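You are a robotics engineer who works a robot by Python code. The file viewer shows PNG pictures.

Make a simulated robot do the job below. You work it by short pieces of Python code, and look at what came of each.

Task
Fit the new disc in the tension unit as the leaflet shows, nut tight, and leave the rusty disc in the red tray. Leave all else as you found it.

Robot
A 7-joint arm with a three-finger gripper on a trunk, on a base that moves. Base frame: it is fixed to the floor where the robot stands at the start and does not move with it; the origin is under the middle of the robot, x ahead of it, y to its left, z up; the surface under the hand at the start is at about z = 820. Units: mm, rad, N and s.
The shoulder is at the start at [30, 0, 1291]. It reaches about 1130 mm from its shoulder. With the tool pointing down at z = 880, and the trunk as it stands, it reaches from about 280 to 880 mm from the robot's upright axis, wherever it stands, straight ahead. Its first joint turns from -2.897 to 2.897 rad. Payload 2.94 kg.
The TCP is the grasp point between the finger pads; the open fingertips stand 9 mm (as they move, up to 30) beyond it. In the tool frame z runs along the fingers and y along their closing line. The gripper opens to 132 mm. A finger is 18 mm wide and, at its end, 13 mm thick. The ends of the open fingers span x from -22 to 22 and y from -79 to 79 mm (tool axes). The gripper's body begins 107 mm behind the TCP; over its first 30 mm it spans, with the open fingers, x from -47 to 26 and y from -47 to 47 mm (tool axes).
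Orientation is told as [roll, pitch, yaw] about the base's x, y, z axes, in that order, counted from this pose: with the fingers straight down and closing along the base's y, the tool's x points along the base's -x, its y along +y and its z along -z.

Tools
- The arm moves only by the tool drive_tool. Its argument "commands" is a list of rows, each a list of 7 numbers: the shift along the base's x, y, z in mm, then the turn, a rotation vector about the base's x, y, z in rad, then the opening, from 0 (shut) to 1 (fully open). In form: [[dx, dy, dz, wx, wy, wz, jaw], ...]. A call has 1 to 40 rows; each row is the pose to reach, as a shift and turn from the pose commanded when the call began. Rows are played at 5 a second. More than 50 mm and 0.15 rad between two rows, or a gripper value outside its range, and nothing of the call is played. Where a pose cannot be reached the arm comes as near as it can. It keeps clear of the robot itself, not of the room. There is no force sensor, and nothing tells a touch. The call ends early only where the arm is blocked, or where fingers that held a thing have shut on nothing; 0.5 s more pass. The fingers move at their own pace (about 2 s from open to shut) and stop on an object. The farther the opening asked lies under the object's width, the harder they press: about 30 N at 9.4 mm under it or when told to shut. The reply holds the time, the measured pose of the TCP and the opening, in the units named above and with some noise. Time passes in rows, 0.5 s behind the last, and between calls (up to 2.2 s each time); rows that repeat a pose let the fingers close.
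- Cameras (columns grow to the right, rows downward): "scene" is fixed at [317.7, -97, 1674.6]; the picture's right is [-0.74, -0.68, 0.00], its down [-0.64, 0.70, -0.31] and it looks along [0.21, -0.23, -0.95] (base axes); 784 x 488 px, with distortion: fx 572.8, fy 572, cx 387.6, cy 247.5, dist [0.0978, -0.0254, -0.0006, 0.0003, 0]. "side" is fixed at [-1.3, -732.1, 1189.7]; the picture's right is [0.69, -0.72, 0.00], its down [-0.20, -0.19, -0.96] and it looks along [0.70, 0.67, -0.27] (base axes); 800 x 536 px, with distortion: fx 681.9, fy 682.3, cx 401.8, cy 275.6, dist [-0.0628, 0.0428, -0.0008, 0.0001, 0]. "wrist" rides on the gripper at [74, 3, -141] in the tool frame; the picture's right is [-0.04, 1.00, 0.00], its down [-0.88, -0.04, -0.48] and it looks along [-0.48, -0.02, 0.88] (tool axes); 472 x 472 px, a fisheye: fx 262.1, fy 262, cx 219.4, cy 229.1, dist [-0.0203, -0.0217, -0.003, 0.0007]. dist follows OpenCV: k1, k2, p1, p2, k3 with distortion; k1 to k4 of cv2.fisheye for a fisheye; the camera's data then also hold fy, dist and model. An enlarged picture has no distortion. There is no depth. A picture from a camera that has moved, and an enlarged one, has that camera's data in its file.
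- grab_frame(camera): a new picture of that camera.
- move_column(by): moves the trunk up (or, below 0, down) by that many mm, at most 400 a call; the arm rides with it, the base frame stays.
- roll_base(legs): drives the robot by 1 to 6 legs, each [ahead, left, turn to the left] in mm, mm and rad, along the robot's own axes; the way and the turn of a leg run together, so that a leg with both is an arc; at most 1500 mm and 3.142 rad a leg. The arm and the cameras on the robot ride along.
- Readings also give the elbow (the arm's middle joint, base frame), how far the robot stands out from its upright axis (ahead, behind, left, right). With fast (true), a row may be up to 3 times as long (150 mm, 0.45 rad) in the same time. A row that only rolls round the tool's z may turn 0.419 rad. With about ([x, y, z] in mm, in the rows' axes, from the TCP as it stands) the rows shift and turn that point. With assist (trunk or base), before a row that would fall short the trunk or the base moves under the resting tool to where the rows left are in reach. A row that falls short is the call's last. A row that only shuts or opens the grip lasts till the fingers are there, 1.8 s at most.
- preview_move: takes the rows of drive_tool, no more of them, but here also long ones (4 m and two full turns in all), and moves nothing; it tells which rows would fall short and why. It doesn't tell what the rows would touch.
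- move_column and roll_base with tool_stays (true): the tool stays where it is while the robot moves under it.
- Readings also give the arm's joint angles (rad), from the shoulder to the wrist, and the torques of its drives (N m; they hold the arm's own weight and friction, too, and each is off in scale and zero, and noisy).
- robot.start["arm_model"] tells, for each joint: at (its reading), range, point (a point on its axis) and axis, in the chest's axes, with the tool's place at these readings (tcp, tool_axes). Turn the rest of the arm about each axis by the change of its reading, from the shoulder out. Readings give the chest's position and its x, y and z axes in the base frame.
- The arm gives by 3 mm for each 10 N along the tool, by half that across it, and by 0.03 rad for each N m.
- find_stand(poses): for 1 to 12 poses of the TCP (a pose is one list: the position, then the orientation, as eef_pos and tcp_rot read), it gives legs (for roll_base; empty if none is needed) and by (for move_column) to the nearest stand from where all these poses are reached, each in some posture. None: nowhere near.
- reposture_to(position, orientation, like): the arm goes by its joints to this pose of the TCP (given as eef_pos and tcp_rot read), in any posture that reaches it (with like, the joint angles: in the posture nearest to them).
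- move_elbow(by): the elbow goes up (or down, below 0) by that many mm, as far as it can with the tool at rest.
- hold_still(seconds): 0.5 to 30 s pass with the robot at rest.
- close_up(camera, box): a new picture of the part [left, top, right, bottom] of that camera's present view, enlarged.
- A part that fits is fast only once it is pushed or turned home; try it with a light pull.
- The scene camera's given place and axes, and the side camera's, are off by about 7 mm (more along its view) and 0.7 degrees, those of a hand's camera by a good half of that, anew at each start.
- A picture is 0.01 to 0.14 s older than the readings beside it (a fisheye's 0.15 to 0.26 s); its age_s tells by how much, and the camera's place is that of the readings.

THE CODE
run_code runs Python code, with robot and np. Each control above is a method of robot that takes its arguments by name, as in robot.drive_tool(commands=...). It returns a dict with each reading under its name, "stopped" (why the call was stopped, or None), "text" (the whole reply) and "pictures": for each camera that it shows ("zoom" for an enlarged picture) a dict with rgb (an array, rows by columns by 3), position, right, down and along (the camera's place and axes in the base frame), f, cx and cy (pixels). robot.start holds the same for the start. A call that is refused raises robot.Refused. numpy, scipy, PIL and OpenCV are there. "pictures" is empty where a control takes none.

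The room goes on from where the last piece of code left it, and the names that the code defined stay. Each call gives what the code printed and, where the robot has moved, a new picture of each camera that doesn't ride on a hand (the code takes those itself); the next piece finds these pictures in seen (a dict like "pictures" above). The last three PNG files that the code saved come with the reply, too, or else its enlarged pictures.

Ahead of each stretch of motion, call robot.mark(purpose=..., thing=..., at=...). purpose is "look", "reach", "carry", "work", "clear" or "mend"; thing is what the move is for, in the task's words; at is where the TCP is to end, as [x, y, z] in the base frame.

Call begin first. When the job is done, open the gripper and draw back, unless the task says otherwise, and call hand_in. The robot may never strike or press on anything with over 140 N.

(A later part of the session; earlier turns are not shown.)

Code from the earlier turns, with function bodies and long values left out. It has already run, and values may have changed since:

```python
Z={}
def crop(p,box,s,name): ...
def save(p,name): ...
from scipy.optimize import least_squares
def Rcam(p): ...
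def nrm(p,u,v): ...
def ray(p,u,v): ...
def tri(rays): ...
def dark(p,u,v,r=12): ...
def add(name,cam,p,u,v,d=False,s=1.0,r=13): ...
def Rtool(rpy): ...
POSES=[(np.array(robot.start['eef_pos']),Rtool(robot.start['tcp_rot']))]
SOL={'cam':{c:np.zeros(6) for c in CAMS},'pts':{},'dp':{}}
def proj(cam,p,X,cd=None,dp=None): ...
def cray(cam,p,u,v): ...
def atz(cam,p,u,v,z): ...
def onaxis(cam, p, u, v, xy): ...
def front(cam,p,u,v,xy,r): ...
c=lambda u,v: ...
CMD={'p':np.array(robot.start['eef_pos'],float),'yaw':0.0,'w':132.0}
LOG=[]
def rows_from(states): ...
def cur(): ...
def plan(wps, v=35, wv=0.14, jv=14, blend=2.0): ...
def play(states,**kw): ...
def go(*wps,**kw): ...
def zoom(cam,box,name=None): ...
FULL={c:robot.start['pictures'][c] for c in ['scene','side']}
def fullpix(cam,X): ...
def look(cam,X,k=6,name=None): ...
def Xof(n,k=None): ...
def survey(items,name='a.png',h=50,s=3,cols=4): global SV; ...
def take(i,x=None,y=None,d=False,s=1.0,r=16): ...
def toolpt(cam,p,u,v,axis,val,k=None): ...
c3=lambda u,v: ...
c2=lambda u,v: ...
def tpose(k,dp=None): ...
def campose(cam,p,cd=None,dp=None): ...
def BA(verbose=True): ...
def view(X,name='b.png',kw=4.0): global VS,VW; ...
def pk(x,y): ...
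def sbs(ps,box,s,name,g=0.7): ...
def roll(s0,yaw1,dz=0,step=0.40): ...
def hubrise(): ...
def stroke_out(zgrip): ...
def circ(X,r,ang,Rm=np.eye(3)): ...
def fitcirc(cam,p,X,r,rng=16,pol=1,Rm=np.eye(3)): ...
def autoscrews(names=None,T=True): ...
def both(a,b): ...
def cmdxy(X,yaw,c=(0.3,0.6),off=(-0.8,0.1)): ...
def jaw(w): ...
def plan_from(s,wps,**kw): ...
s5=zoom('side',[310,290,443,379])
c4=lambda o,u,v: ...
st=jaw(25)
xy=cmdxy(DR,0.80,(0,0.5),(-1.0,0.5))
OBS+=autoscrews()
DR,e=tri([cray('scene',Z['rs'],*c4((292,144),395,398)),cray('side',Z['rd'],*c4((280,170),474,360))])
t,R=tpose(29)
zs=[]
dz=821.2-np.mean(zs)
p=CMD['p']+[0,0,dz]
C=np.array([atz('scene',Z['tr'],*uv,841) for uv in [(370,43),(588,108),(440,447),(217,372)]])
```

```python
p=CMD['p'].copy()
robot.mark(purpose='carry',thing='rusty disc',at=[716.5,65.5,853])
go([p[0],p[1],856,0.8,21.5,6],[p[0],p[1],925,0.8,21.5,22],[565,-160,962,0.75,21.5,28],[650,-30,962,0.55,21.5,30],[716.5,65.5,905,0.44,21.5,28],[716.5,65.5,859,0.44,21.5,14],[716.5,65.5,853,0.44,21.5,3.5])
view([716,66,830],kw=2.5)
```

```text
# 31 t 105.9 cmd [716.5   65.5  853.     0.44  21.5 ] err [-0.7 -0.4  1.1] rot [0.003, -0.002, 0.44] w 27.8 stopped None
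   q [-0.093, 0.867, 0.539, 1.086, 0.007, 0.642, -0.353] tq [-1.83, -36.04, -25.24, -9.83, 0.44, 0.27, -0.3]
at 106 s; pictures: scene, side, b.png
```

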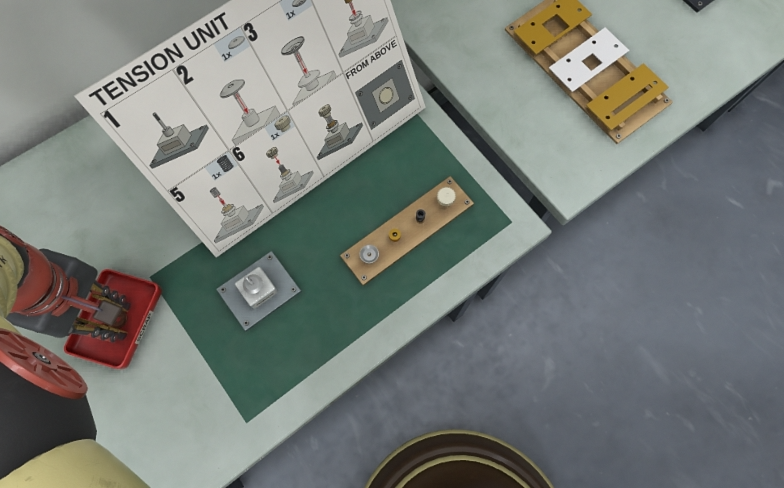

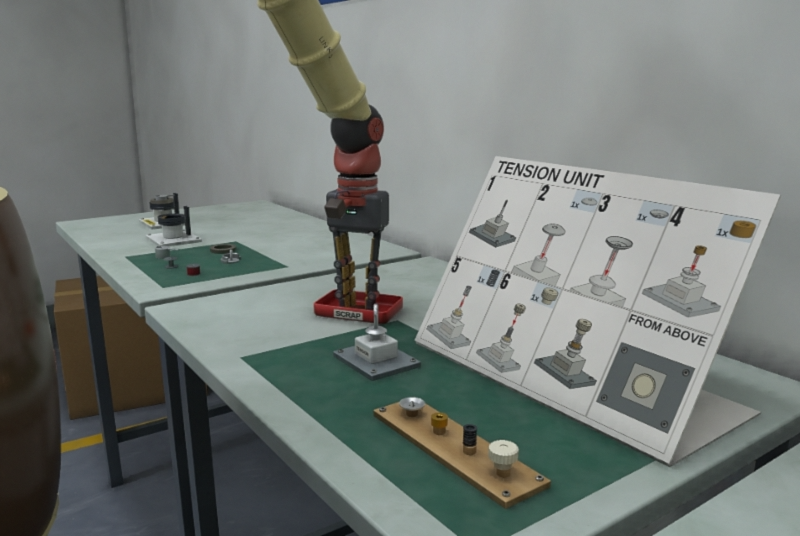

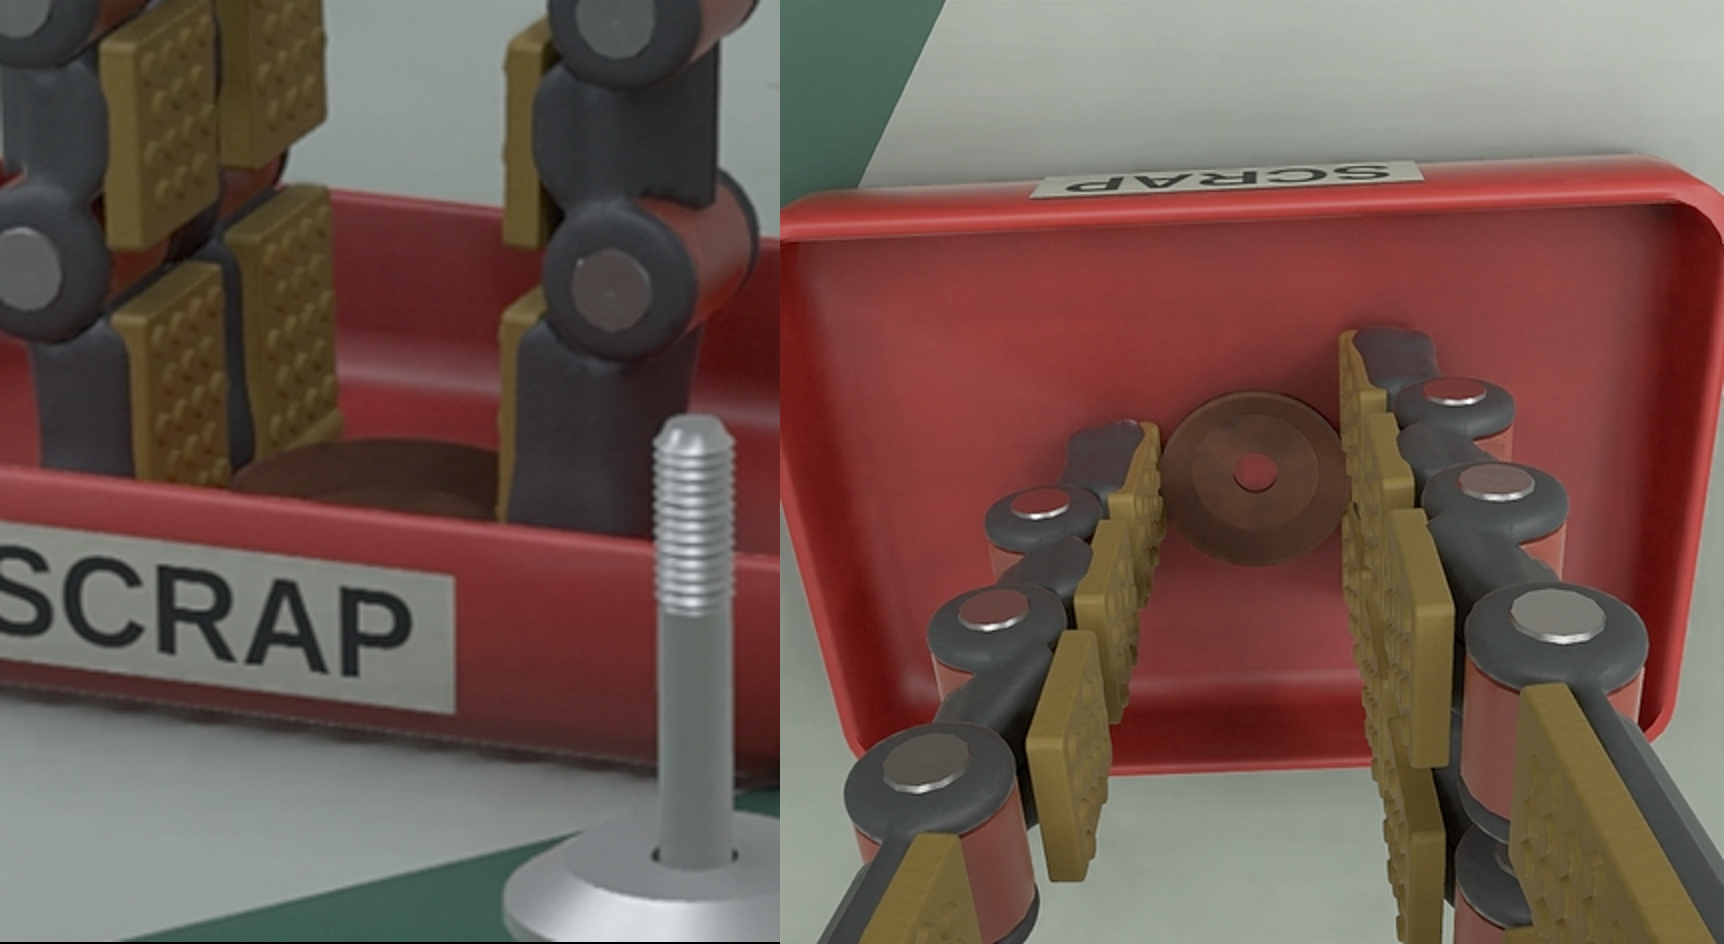

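```python
P1=SOL['pts']['P1'].copy()
ns=look('scene',P1);nd=look('side',P1)
X0=P1*[1,1,0]+[0,0,842.7]
c,d,q=fitcirc('scene',ns,X0*[1,1,0]+[0,0,839.4],3.3,rng=6);ND=atz('scene',ns,*c,839.4);print(ND,ND-P1,q)
p=CMD['p'].copy()
robot.mark(purpose='clear',thing='rusty disc',at=[p[0],p[1],890])
st=jaw(39);play(st+plan_from(st[-1],[[p[0],p[1],890,0.44,39,18]],blend=1.0))
xy=cmdxy(ND,0.80,(0,0.5),(-1.1,0.0));print(xy)
robot.mark(purpose='reach',thing='new disc',at=[*xy,866.7])
go([690,25,950,0.5,39],[630,-65,965,0.62,39],[560,-170,960,0.75,39],[*xy,915,0.80,39],[*xy,872,0.80,39,13],[*xy,868.5,0.80,39,1.8])
OBS+=autoscrews();BA(False)
view(P1+[0,0,3])
```

```text
[ 505.455 -254.179  839.4  ] [ 0.085  0.083 -6.021] 37.48924835920004
# 32 t 107.9 cmd [716.5   65.5  890.     0.44  39.  ] err [-0.9  0.6 -0.5] rot [0.002, 0.0, 0.44] w 39.2 stopped None
   q [-0.096, 0.803, 0.532, 1.121, 0.003, 0.679, -0.347] tq [-2.4, -34.41, -25.68, -10.45, 0.41, 0.4, -0.28]
[506.913402885434, -254.5273385179105]
# 33 t 112.7 cmd [ 506.913 -254.527  868.5      0.8     39.   ] err [0.087 0.327 0.7  ] rot [0.0, 0.0, 0.799] w 39.2 stopped None
   q [0.492, 0.538, 0.744, 1.475, 0.005, 0.382, -1.297] tq [-2.03, -27.73, -22.49, -7.29, 0.32, 0.48, -0.3]
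Ubr [2.6 2.8] 76 | Bbl [4.3 7.7] 56 | 
cost 59.871120802361546 448 187
0 [ 0.483  0.207 -1.446 -0.804 -0.335 -0.016] true-cmd 
1 [ 0.075  0.9   -0.12   0.105  0.381  0.329] true-cmd [-0.925  0.3   -0.92 ]
2 [ 0.064  1.058 -1.265  0.317  0.061  1.076] true-cmd [ 0.158  1.423 -0.637]
3 [-0.677 -0.302  0.498 -0.659 -1.032 -0.02 ] true-cmd [-0.277  1.548  0.598]
14 [ 0.393  0.018 -1.073 -0.921 -1.496 -1.861] true-cmd [-1.107  0.218  0.127]
15 [ 0.207 -0.861  0.317 -0.747  0.516 -1.708] true-cmd [-0.343  0.439  0.717]
18 [ 0.62   1.745  0.199  1.326 -0.989 -1.528] true-cmd [-0.105  1.455  0.799]
19 [-0.562 -0.698 -0.714 -0.85   1.225 -2.635] true-cmd [-0.512  0.702 -0.014]
20 [ 0.089 -0.857 -0.357 -0.723 -0.112 -0.661] true-cmd [-1.08   0.845  1.143]
23 [ 0.486  2.555  0.479  0.598 -0.122  0.803] true-cmd [-0.914  1.455  0.979]
24 [-0.548 -0.104 -0.432 -0.05   0.122  1.035] true-cmd [-1.148  1.096  0.968]
25 [ 0.431 -0.263  0.754  0.51  -0.793  1.072] true-cmd [-1.019  0.987  0.554]
26 [-0.555 -0.417  1.783  0.488 -0.457  1.263] true-cmd [-1.433 -0.531  1.383]
29 [ 0.018 -0.489  1.301  0.04  -0.276  0.54 ] true-cmd [-0.668  0.945  2.301]
33 [-0.469 -1.137  0.024  0.541 -0.742  0.086] true-cmd [-0.382 -0.809  0.724]
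P1 [ 505.41 -254.16  845.42] [0.26 0.27 0.27]
P2 [ 496.48 -303.16  845.44] [0.27 0.28 0.27]
P3 [ 487.52 -352.22  845.42] [0.29 0.31 0.28]
P4 [ 478.51 -401.24  845.4 ] [0.33 0.35 0.28]
S [ 593.78 -103.03  904.35] [0.33 0.33 0.38]
nut0 [ 593.87 -102.85  917.56] [0.26 0.27 0.31]
Ucentre [ 593.825 -102.784  831.203]
at 113 s; pictures: scene, side, b.png
```

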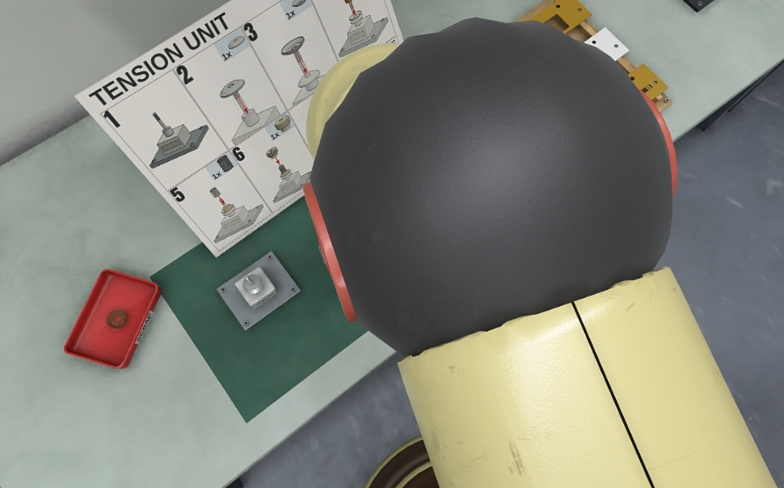

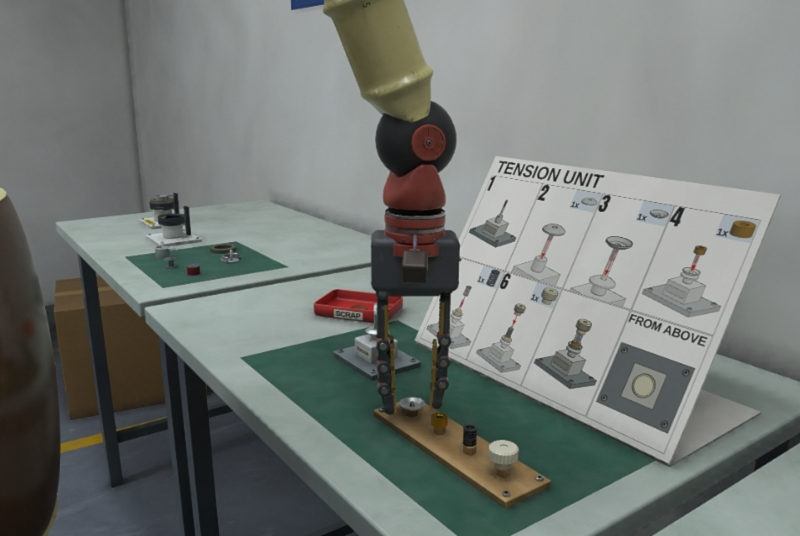

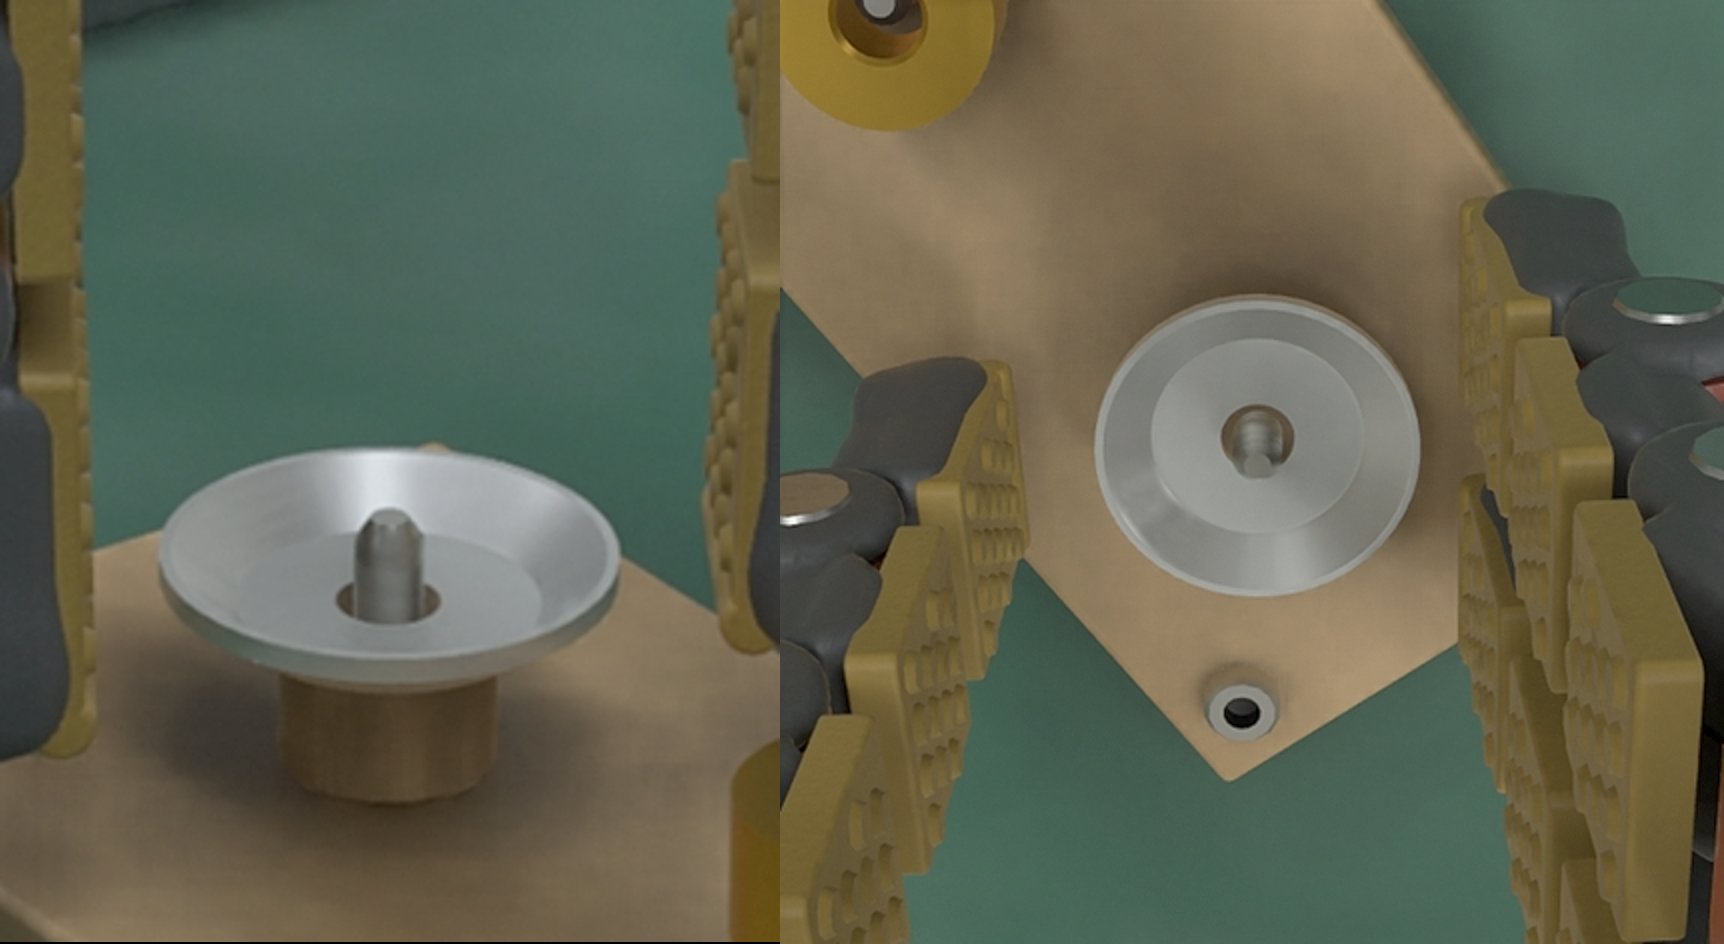

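```python
X=both((388,601),(1257.5,438));t,R=tpose(33);c=(X-t)@R;zs=[]
for a in [toolpt(*pk(66,758),0,22),toolpt(*pk(748,654),0,9)]: print(a,t+R@a);zs.append((t+R@a)[2])
dz=837.9-np.mean(zs);d=R@np.array([c[0]-0.1,c[1]-0.55,0]);print(d,dz);assert -4<dz<0.5 and np.abs(d).max()<2
p=CMD['p']+[d[0],d[1],dz]
play([np.array([*p,0.8,35]),np.array([*p,0.8,21.0])])
OBS+=autoscrews();BA(False)
view(P1+[0,0,3])
```

```text
X [ 505.506 -253.981  839.541] miss 0.01 tool [-0.23   1.685 29.684]
[22.    22.351 28.708] [ 475.191 -255.502  840.493]
[  9.    -20.361  28.821] [ 514.869 -275.971  840.399]
[-0.583  1.028  0.   ] -2.546188717850441
# 34 t 113.8 cmd [ 506.33  -253.5    865.954    0.8     21.   ] err [-1.13   0.6    0.546] rot [0.002, 0.0, 0.799] w 27.9 stopped None
   q [0.49, 0.539, 0.745, 1.475, 0.005, 0.379, -1.297] tq [-1.79, -28.19, -22.2, -6.95, 0.37, 0.35, -0.27]
Ubr [ 0.9 -3.4] 74 | Bbl [ 1.5 -5.4] 56 | 
cost 60.37033817406898 458 193
0 [ 0.411  0.164 -1.45  -0.78  -0.32  -0.007] true-cmd 
1 [ 0.037  0.876 -0.13   0.109  0.399  0.341] true-cmd [-0.963  0.276 -0.93 ]
2 [ 0.046  1.048 -1.287  0.305  0.076  1.083] true-cmd [ 0.139  1.413 -0.659]
3 [-0.691 -0.312  0.479 -0.668 -1.011 -0.021] true-cmd [-0.291  1.538  0.579]
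14 [ 0.374  0.007 -1.093 -0.936 -1.48  -1.859] true-cmd [-1.126  0.207  0.107]
15 [ 0.148 -0.91   0.285 -0.74   0.513 -1.696] true-cmd [-0.402  0.39   0.685]
18 [ 0.595  1.733  0.175  1.334 -0.971 -1.539] true-cmd [-0.13   1.443  0.775]
19 [-0.589 -0.709 -0.739 -0.852  1.235 -2.646] true-cmd [-0.539  0.691 -0.039]
20 [ 0.035 -0.895 -0.391 -0.751 -0.088 -0.652] true-cmd [-1.134  0.807  1.109]
23 [ 0.46   2.544  0.454  0.604 -0.109  0.792] true-cmd [-0.94   1.444  0.954]
24 [-0.575 -0.115 -0.458 -0.05   0.129  1.025] true-cmd [-1.175  1.085  0.942]
25 [ 0.404 -0.274  0.727  0.51  -0.785  1.061] true-cmd [-1.046  0.976  0.527]
26 [-0.603 -0.446  1.755  0.476 -0.429  1.249] true-cmd [-1.48  -0.56   1.355]
29 [-0.024 -0.517  1.264  0.079 -0.307  0.533] true-cmd [-0.71   0.917  2.264]
33 [-0.529 -1.179  0.004  0.548 -0.742  0.088] true-cmd [-0.442 -0.851  0.704]
34 [ 0.541  0.264  0.279  0.017 -0.097 -0.007] true-cmd [-0.589  0.863  0.825]
P1 [ 505.37 -254.19  845.42] [0.25 0.26 0.27]
P2 [ 496.43 -303.19  845.44] [0.26 0.27 0.27]
P3 [ 487.47 -352.26  845.42] [0.29 0.3  0.28]
P4 [ 478.46 -401.29  845.4 ] [0.32 0.34 0.28]
S [ 593.77 -103.04  904.36] [0.33 0.33 0.38]
nut0 [ 593.84 -102.86  917.57] [0.26 0.26 0.31]
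Ucentre [ 593.803 -102.793  831.203]
at 114 s; pictures: scene, side, b.png
```

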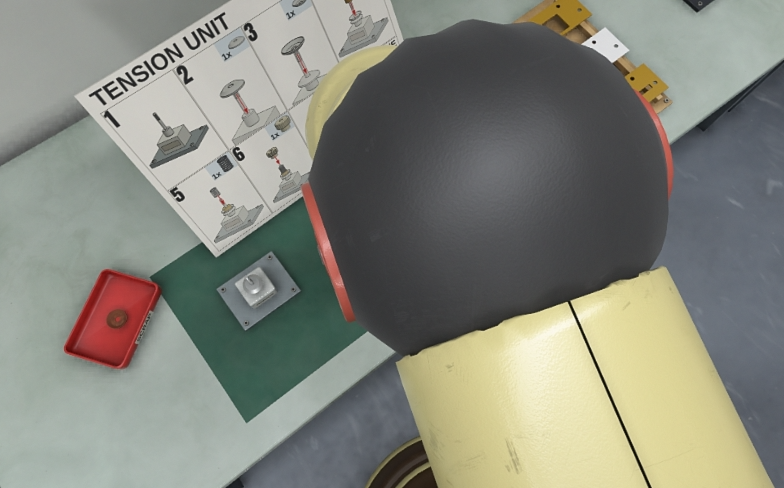

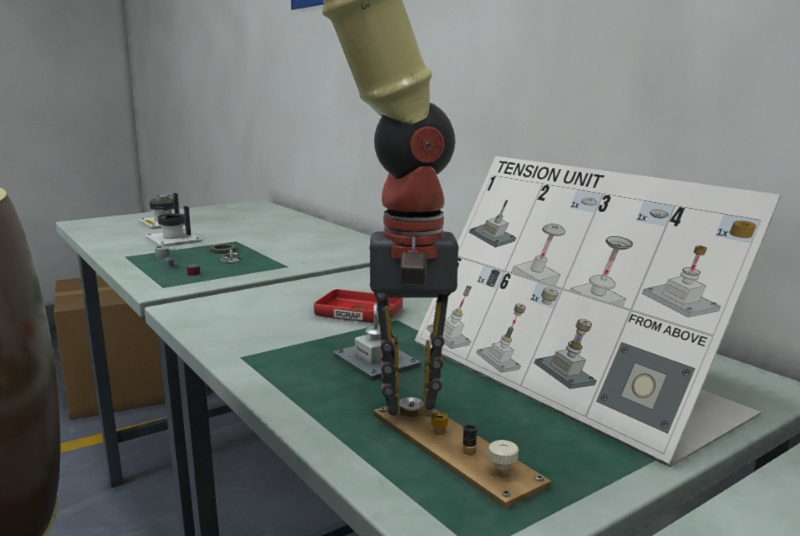

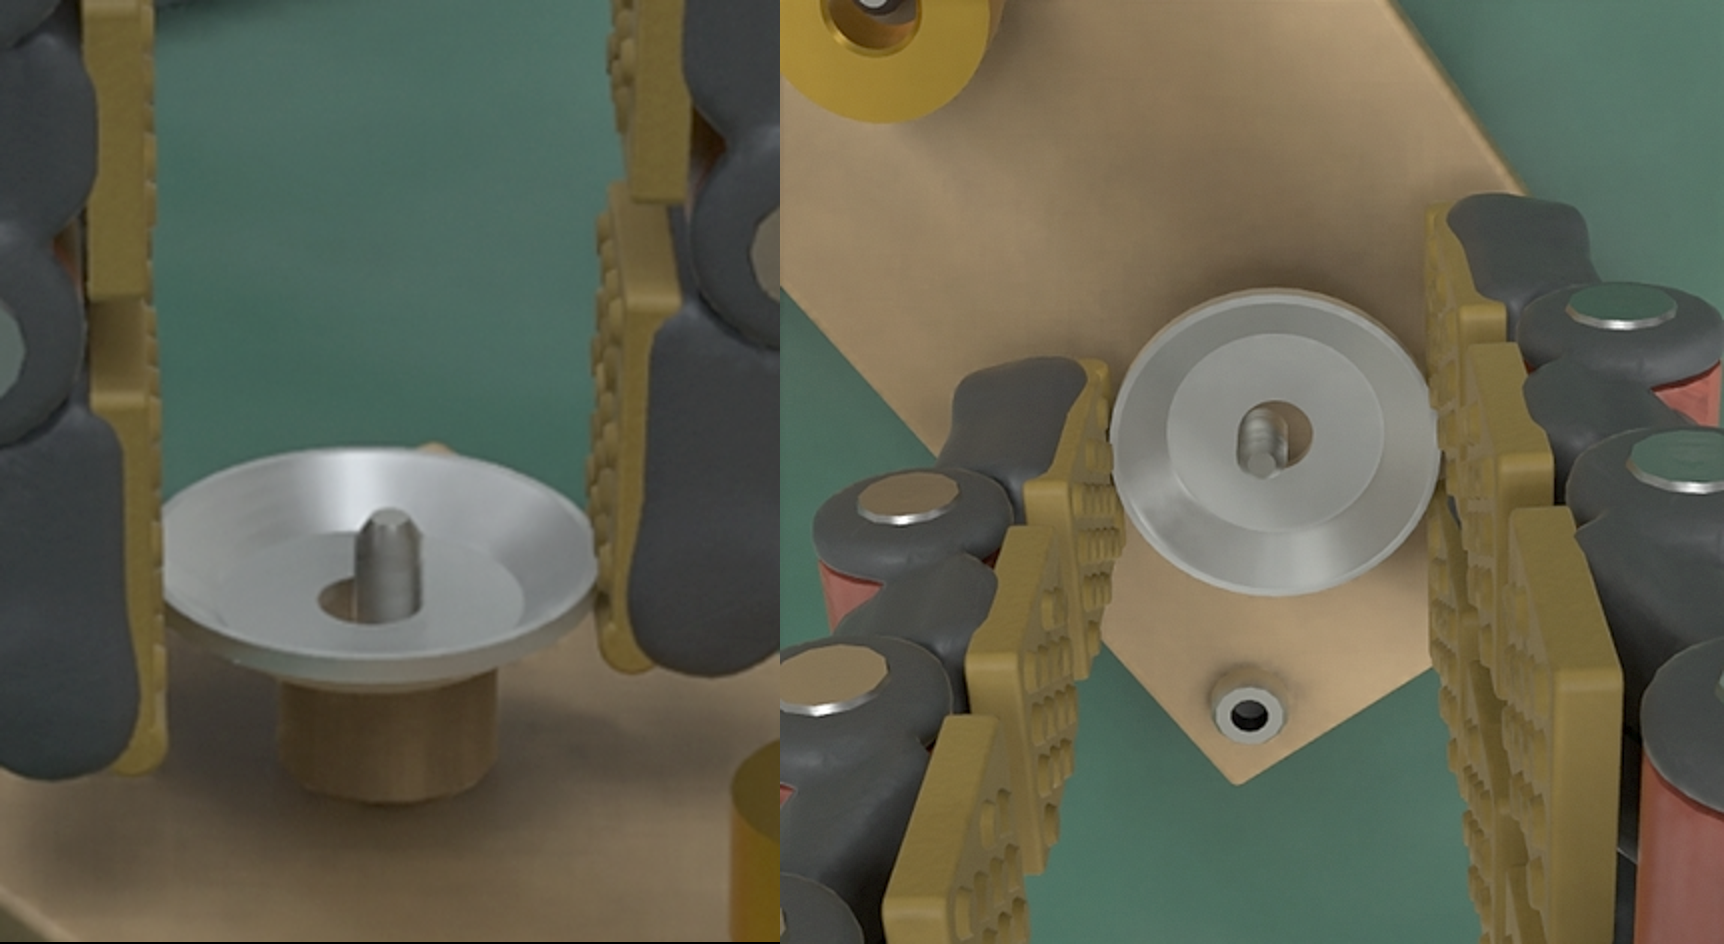

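```python
X=both((370,601),(1275.5,434));t,R=tpose(34);cd_=((X-t)@R)[:2]
S=SOL['pts']['S'].copy();p=CMD['p'].copy()
xy=cmdxy(S,0.81,cd_,(-0.55,1.3));print(xy)
robot.mark(purpose='carry',thing='new disc',at=[*xy,897.6])
go([p[0]+0.35,p[1]-0.35,869,0.8,21,4],[p[0]+0.35,p[1]-0.35,876,0.8,21,6],[p[0]+0.35,p[1]-0.35,905,0.8,21,20],[560,-160,952,0.81,21,30],[*xy,950,0.81,21,22],[*xy,936,0.81,21,7],[*xy,934.3,0.81,21,1.2])
OBS+=autoscrews();BA(False);S=SOL['pts']['S'].copy()
view(S+[0,0,2],kw=5)
```

```text
X [ 504.43  -253.356  839.681] miss 0.09 tool [ 1.433  0.385 27.098]
[595.5817232126808, -103.56641796006706]
# 35 t 117.8 cmd [ 595.582 -103.566  934.3      0.81    21.   ] err [-0.782  1.566  0.6  ] rot [0.002, 0.004, 0.807] w 27.9 stopped None
   q [0.18, 0.478, 0.67, 1.464, -0.003, 0.525, -0.984] tq [-1.58, -28.62, -23.79, -8.67, 0.38, 0.38, -0.3]
Ufr [1.6 3. ] 100 | Ubr [1.8 2.1] 51 | Bbl [1.5 2.6] 112 | 
cost 60.87306064838618 470 199
0 [ 0.392  0.169 -1.448 -0.759 -0.367 -0.013] true-cmd 
1 [ 0.047  0.898 -0.134  0.072  0.407  0.328] true-cmd [-0.953  0.298 -0.934]
2 [ 0.062  1.089 -1.299  0.283  0.105  1.062] true-cmd [ 0.156  1.454 -0.672]
3 [-0.675 -0.272  0.463 -0.673 -1.004 -0.053] true-cmd [-0.275  1.578  0.563]
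14 [ 0.387  0.046 -1.103 -0.897 -1.475 -1.898] true-cmd [-1.113  0.246  0.097]
15 [ 0.146 -0.905  0.265 -0.705  0.489 -1.713] true-cmd [-0.404  0.395  0.665]
18 [ 0.619  1.781  0.149  1.378 -0.984 -1.581] true-cmd [-0.106  1.491  0.749]
19 [-0.565 -0.662 -0.764 -0.8    1.223 -2.686] true-cmd [-0.515  0.738 -0.064]
20 [ 0.037 -0.878 -0.414 -0.743 -0.087 -0.676] true-cmd [-1.132  0.824  1.086]
23 [ 0.484  2.593  0.427  0.643 -0.122  0.749] true-cmd [-0.916  1.493  0.927]
24 [-0.551 -0.068 -0.485  0.004  0.119  0.985] true-cmd [-1.151  1.132  0.915]
25 [ 0.428 -0.227  0.7    0.565 -0.796  1.022] true-cmd [-1.022  1.023  0.5  ]
26 [-0.597 -0.422  1.73   0.507 -0.437  1.221] true-cmd [-1.475 -0.536  1.33 ]
29 [-0.01  -0.483  1.235  0.074 -0.296  0.507] true-cmd [-0.696  0.951  2.235]
33 [-0.528 -1.158 -0.006  0.531 -0.72   0.072] true-cmd [-0.442 -0.831  0.694]
34 [ 0.541  0.284  0.27  -0.    -0.073 -0.023] true-cmd [-0.589  0.884  0.816]
35 [-0.159 -0.388  0.234 -0.506  0.119  0.516] true-cmd [-0.941  1.178  0.834]
P1 [ 505.37 -254.16  845.43] [0.25 0.26 0.27]
P2 [ 496.43 -303.18  845.44] [0.26 0.27 0.27]
P3 [ 487.47 -352.25  845.42] [0.29 0.3  0.28]
P4 [ 478.46 -401.29  845.4 ] [0.32 0.34 0.28]
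S [ 593.79 -102.99  904.37] [0.32 0.32 0.38]
nut0 [ 593.86 -102.82  917.59] [0.25 0.25 0.31]
Ucentre [ 593.824 -102.749  831.205]
at 118 s; pictures: scene, side, b.png
```

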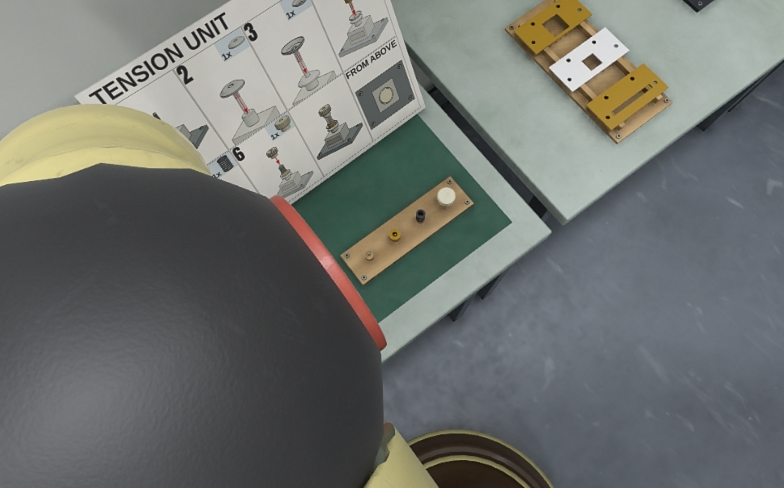

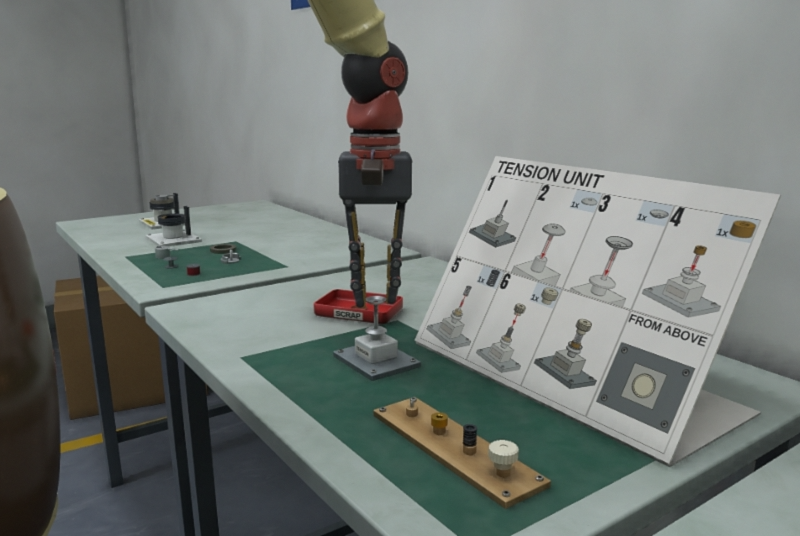

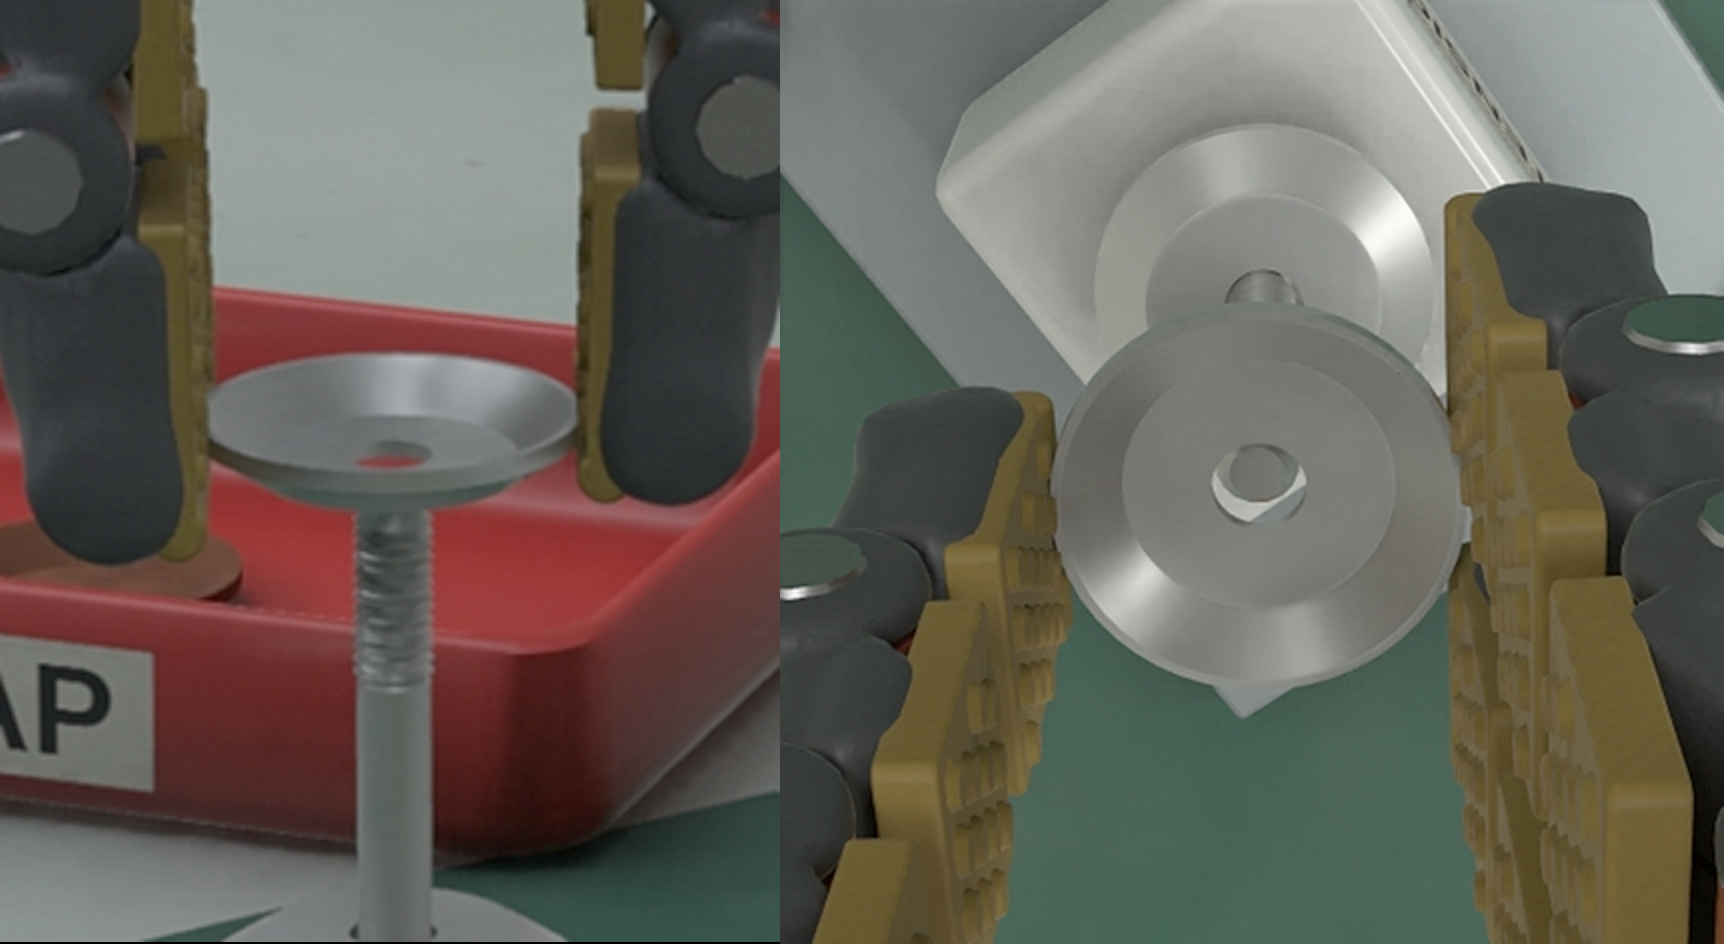

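```python
X=both((389,455),(1259,484));T=atz(*pk(1255.5,473),S[2]);print('tip',T,S,'corr',T-X,(T-X)@tpose(35)[1])
print('rim centre',both((391,412),(1258.5,499)))
print('lower disc top',onaxis('side',s5,320+(948-640+.5)/4-.5,60+(682+.5)/4-.5,S))
```

```text
X [ 593.169 -103.308  908.033] miss 0.03 tool [ 1.561  0.38  27.109]
tip [ 593.92  -102.973  904.368] [ 593.789 -102.992  904.368] corr [ 0.751  0.335 -3.665] [-0.777 -0.317  3.661]
X [ 592.919 -103.679  911.562] miss 0.22 tool [ 2.018  0.311 23.582]
rim centre [ 592.919 -103.679  911.562]
lower disc top (np.float64(-0.2113157765644514), np.float64(869.653135677811))
at 118 s; pictures: none, as the robot has not moved
```

```python
p=CMD['p']+[0.65,0.25,-2.0]
play([np.array([*p,0.81,21])]*2)
OBS+=autoscrews();BA(False);S=SOL['pts']['S'].copy()
view(S+[0,0,2],kw=5)
```

```text
# 36 t 118.4 cmd [ 596.232 -103.316  932.3      0.81    21.   ] err [-0.832  0.916  1.6  ] rot [0.002, 0.004, 0.807] w 27.9 stopped None
   q [0.182, 0.482, 0.67, 1.461, -0.003, 0.525, -0.986] tq [-1.93, -29.19, -23.53, -8.28, 0.28, 0.28, -0.29]
Ufr [0.1 4.3] 86 | Ubr [1.2 2.9] 54 | Bbl [1.1 4.5] 110 | 
cost 61.96693982127862 482 205
0 [ 0.378  0.175 -1.466 -0.738 -0.443 -0.018] true-cmd 
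1 [ 0.071  0.915 -0.161  0.001  0.417  0.331] true-cmd [-0.929  0.315 -0.961]
2 [ 0.095  1.127 -1.337  0.248  0.143  1.059] true-cmd [ 0.189  1.492 -0.709]
3 [-0.642 -0.237  0.42  -0.683 -0.994 -0.08 ] true-cmd [-0.242  1.613  0.52 ]
14 [ 0.416  0.082 -1.138 -0.854 -1.469 -1.919] true-cmd [-1.084  0.282  0.062]
15 [ 0.149 -0.906  0.226 -0.678  0.455 -1.729] true-cmd [-0.401  0.394  0.626]
18 [ 0.667  1.825  0.091  1.444 -1.008 -1.598] true-cmd [-0.058  1.535  0.691]
19 [-0.517 -0.619 -0.821 -0.724  1.203 -2.701] true-cmd [-0.467  0.781 -0.121]
20 [ 0.048 -0.865 -0.459 -0.75  -0.089 -0.697] true-cmd [-1.121  0.837  1.041]
23 [ 0.532  2.638  0.369  0.706 -0.143  0.73 ] true-cmd [-0.868  1.538  0.869]
24 [-0.503 -0.025 -0.543  0.085  0.103  0.97 ] true-cmd [-1.103  1.175  0.857]
25 [ 0.476 -0.184  0.642  0.646 -0.811  1.007] true-cmd [-0.974  1.066  0.442]
26 [-0.58  -0.398  1.682  0.534 -0.444  1.201] true-cmd [-1.458 -0.512  1.282]
29 [ 0.022 -0.452  1.179  0.063 -0.279  0.511] true-cmd [-0.664  0.982  2.179]
33 [-0.518 -1.147 -0.027  0.491 -0.677  0.084] true-cmd [-0.431 -0.819  0.673]
34 [ 0.551  0.296  0.247 -0.04  -0.029 -0.012] true-cmd [-0.579  0.896  0.793]
35 [-0.111 -0.344  0.179 -0.439  0.089  0.497] true-cmd [-0.893  1.223  0.779]
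36 [-0.447 -0.381  0.637 -0.677  0.291  0.16 ] true-cmd [-1.279  0.535  2.237]
P1 [ 505.39 -254.15  845.43] [0.25 0.26 0.27]
P2 [ 496.45 -303.16  845.45] [0.26 0.27 0.27]
P3 [ 487.48 -352.24  845.42] [0.29 0.3  0.28]
P4 [ 478.46 -401.29  845.41] [0.32 0.34 0.28]
S [ 593.84 -102.95  904.38] [0.31 0.31 0.38]
nut0 [ 593.9  -102.78  917.61] [0.24 0.25 0.31]
Ucentre [ 593.867 -102.709  831.207]
at 118 s; pictures: scene, side, b.png
```

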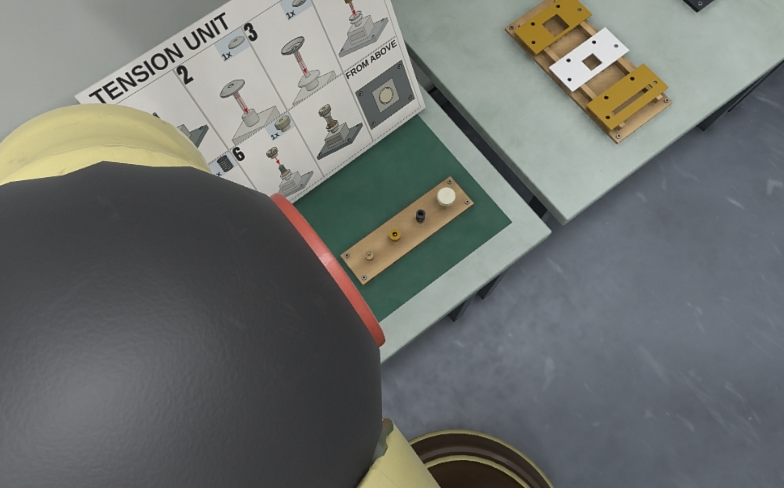

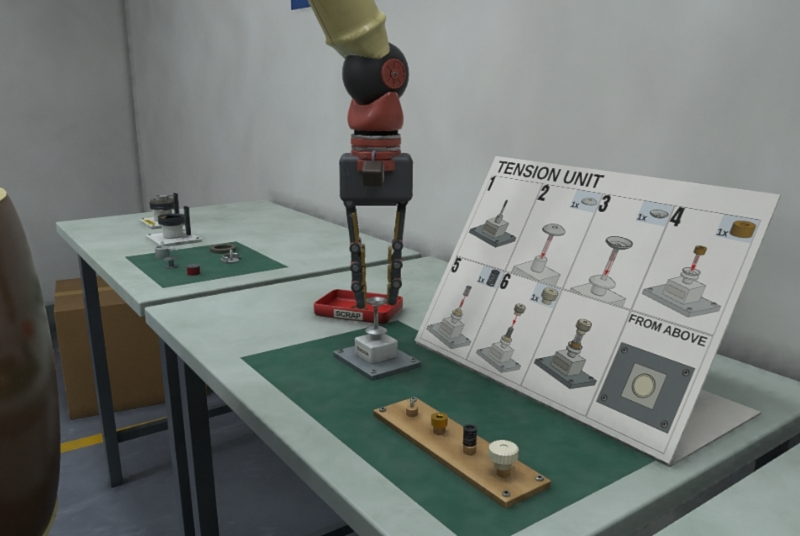

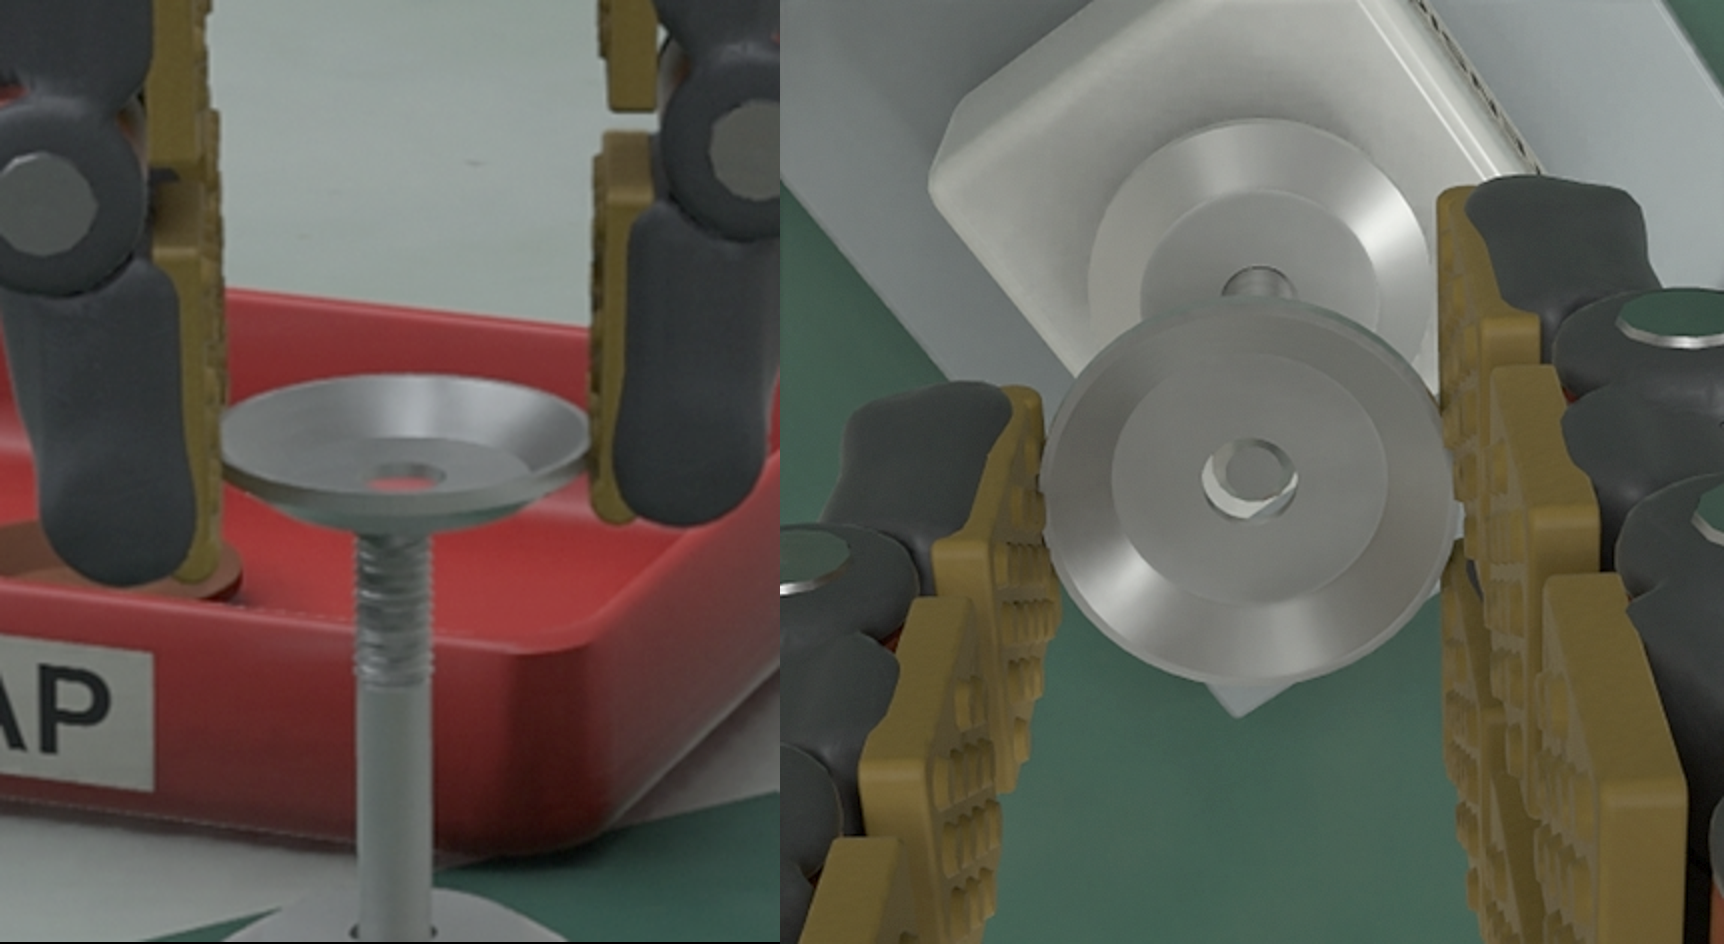

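```python
def still(s=0.7):
    r=robot.hold_still(seconds=s)
    POSES.append((np.array(r['eef_pos']),Rtool(r['tcp_rot'])));LOG.append((cur(),{k:v for k,v in r.items() if k!='pictures'}))
    print('#',len(POSES)-1,'t',r['time'],'err',np.array(r['eef_pos'])-CMD['p'],'rot',r['tcp_rot'],'w',r['gripper_width'],'q',r['joint angles'],'tq',r['joint torques'])
def locate():
    k=len(POSES)-1;ob=autoscrews(T=False)
    def res(d):
        r=list(d/np.array([1.5]*3+[2]*3))
        for n,c,p,u,v,s in ob: r+=list((proj(c,p,SOL['pts'][n],dp=d)-[u,v])/s)
        return r
    s=least_squares(res,np.zeros(6),loss='soft_l1',f_scale=2.5);SOL['dp'][k]=s.x
    print('located',k,'true-cmd',tpose(k)[0]-CMD['p'],'cost',round(s.cost,1))
still(0.8);locate()
view(S+[0,0,2],kw=5)
for c,r in LOG[-8:]: print(r['time'],r['chest position'],r['chest axes'][2],r['robot x, y, heading'])
```

```text
# 37 t 119.2 err [-1.132  1.016  1.7  ] rot [0.002, 0.004, 0.807] w 27.9 q [0.18, 0.482, 0.672, 1.461, -0.003, 0.524, -0.986] tq [-1.78, -28.64, -23.69, -8.78, 0.38, 0.28, -0.29]
Ufr [3.  3.9] 96 | Ubr [2.9 3.9] 53 | Bbl [1.7 2.1] 104 | 
located 37 true-cmd [-1.202  0.231  1.226] cost 0.2
100.3 [6.5, -0.6, 1289.9] [0.0051, -0.0007, 1.0] [2.3, -4.5, -0.002]
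105.9 [8.4, 1.8, 1289.4] [0.0065, 0.0015, 1.0] [2.3, -4.5, -0.002]
107.9 [8.1, 1.8, 1289.4] [0.0063, 0.0015, 1.0] [2.3, -4.5, -0.002]
112.7 [6.5, -2.0, 1289.3] [0.0047, -0.0013, 1.0] [2.3, -4.5, -0.002]
113.8 [6.6, -2.0, 1289.3] [0.0047, -0.0013, 1.0] [2.3, -4.5, -0.002]
117.8 [7.3, 0.1, 1289.1] [0.0052, 0.0001, 1.0] [2.3, -4.5, -0.002]
118.4 [7.4, -0.0, 1289.1] [0.0053, 0.0, 1.0] [2.3, -4.5, -0.002]
119.2 [7.3, 0.1, 1289.1] [0.0053, 0.0001, 1.0] [2.3, -4.5, -0.002]
at 119 s; pictures: scene, side, b.png
```

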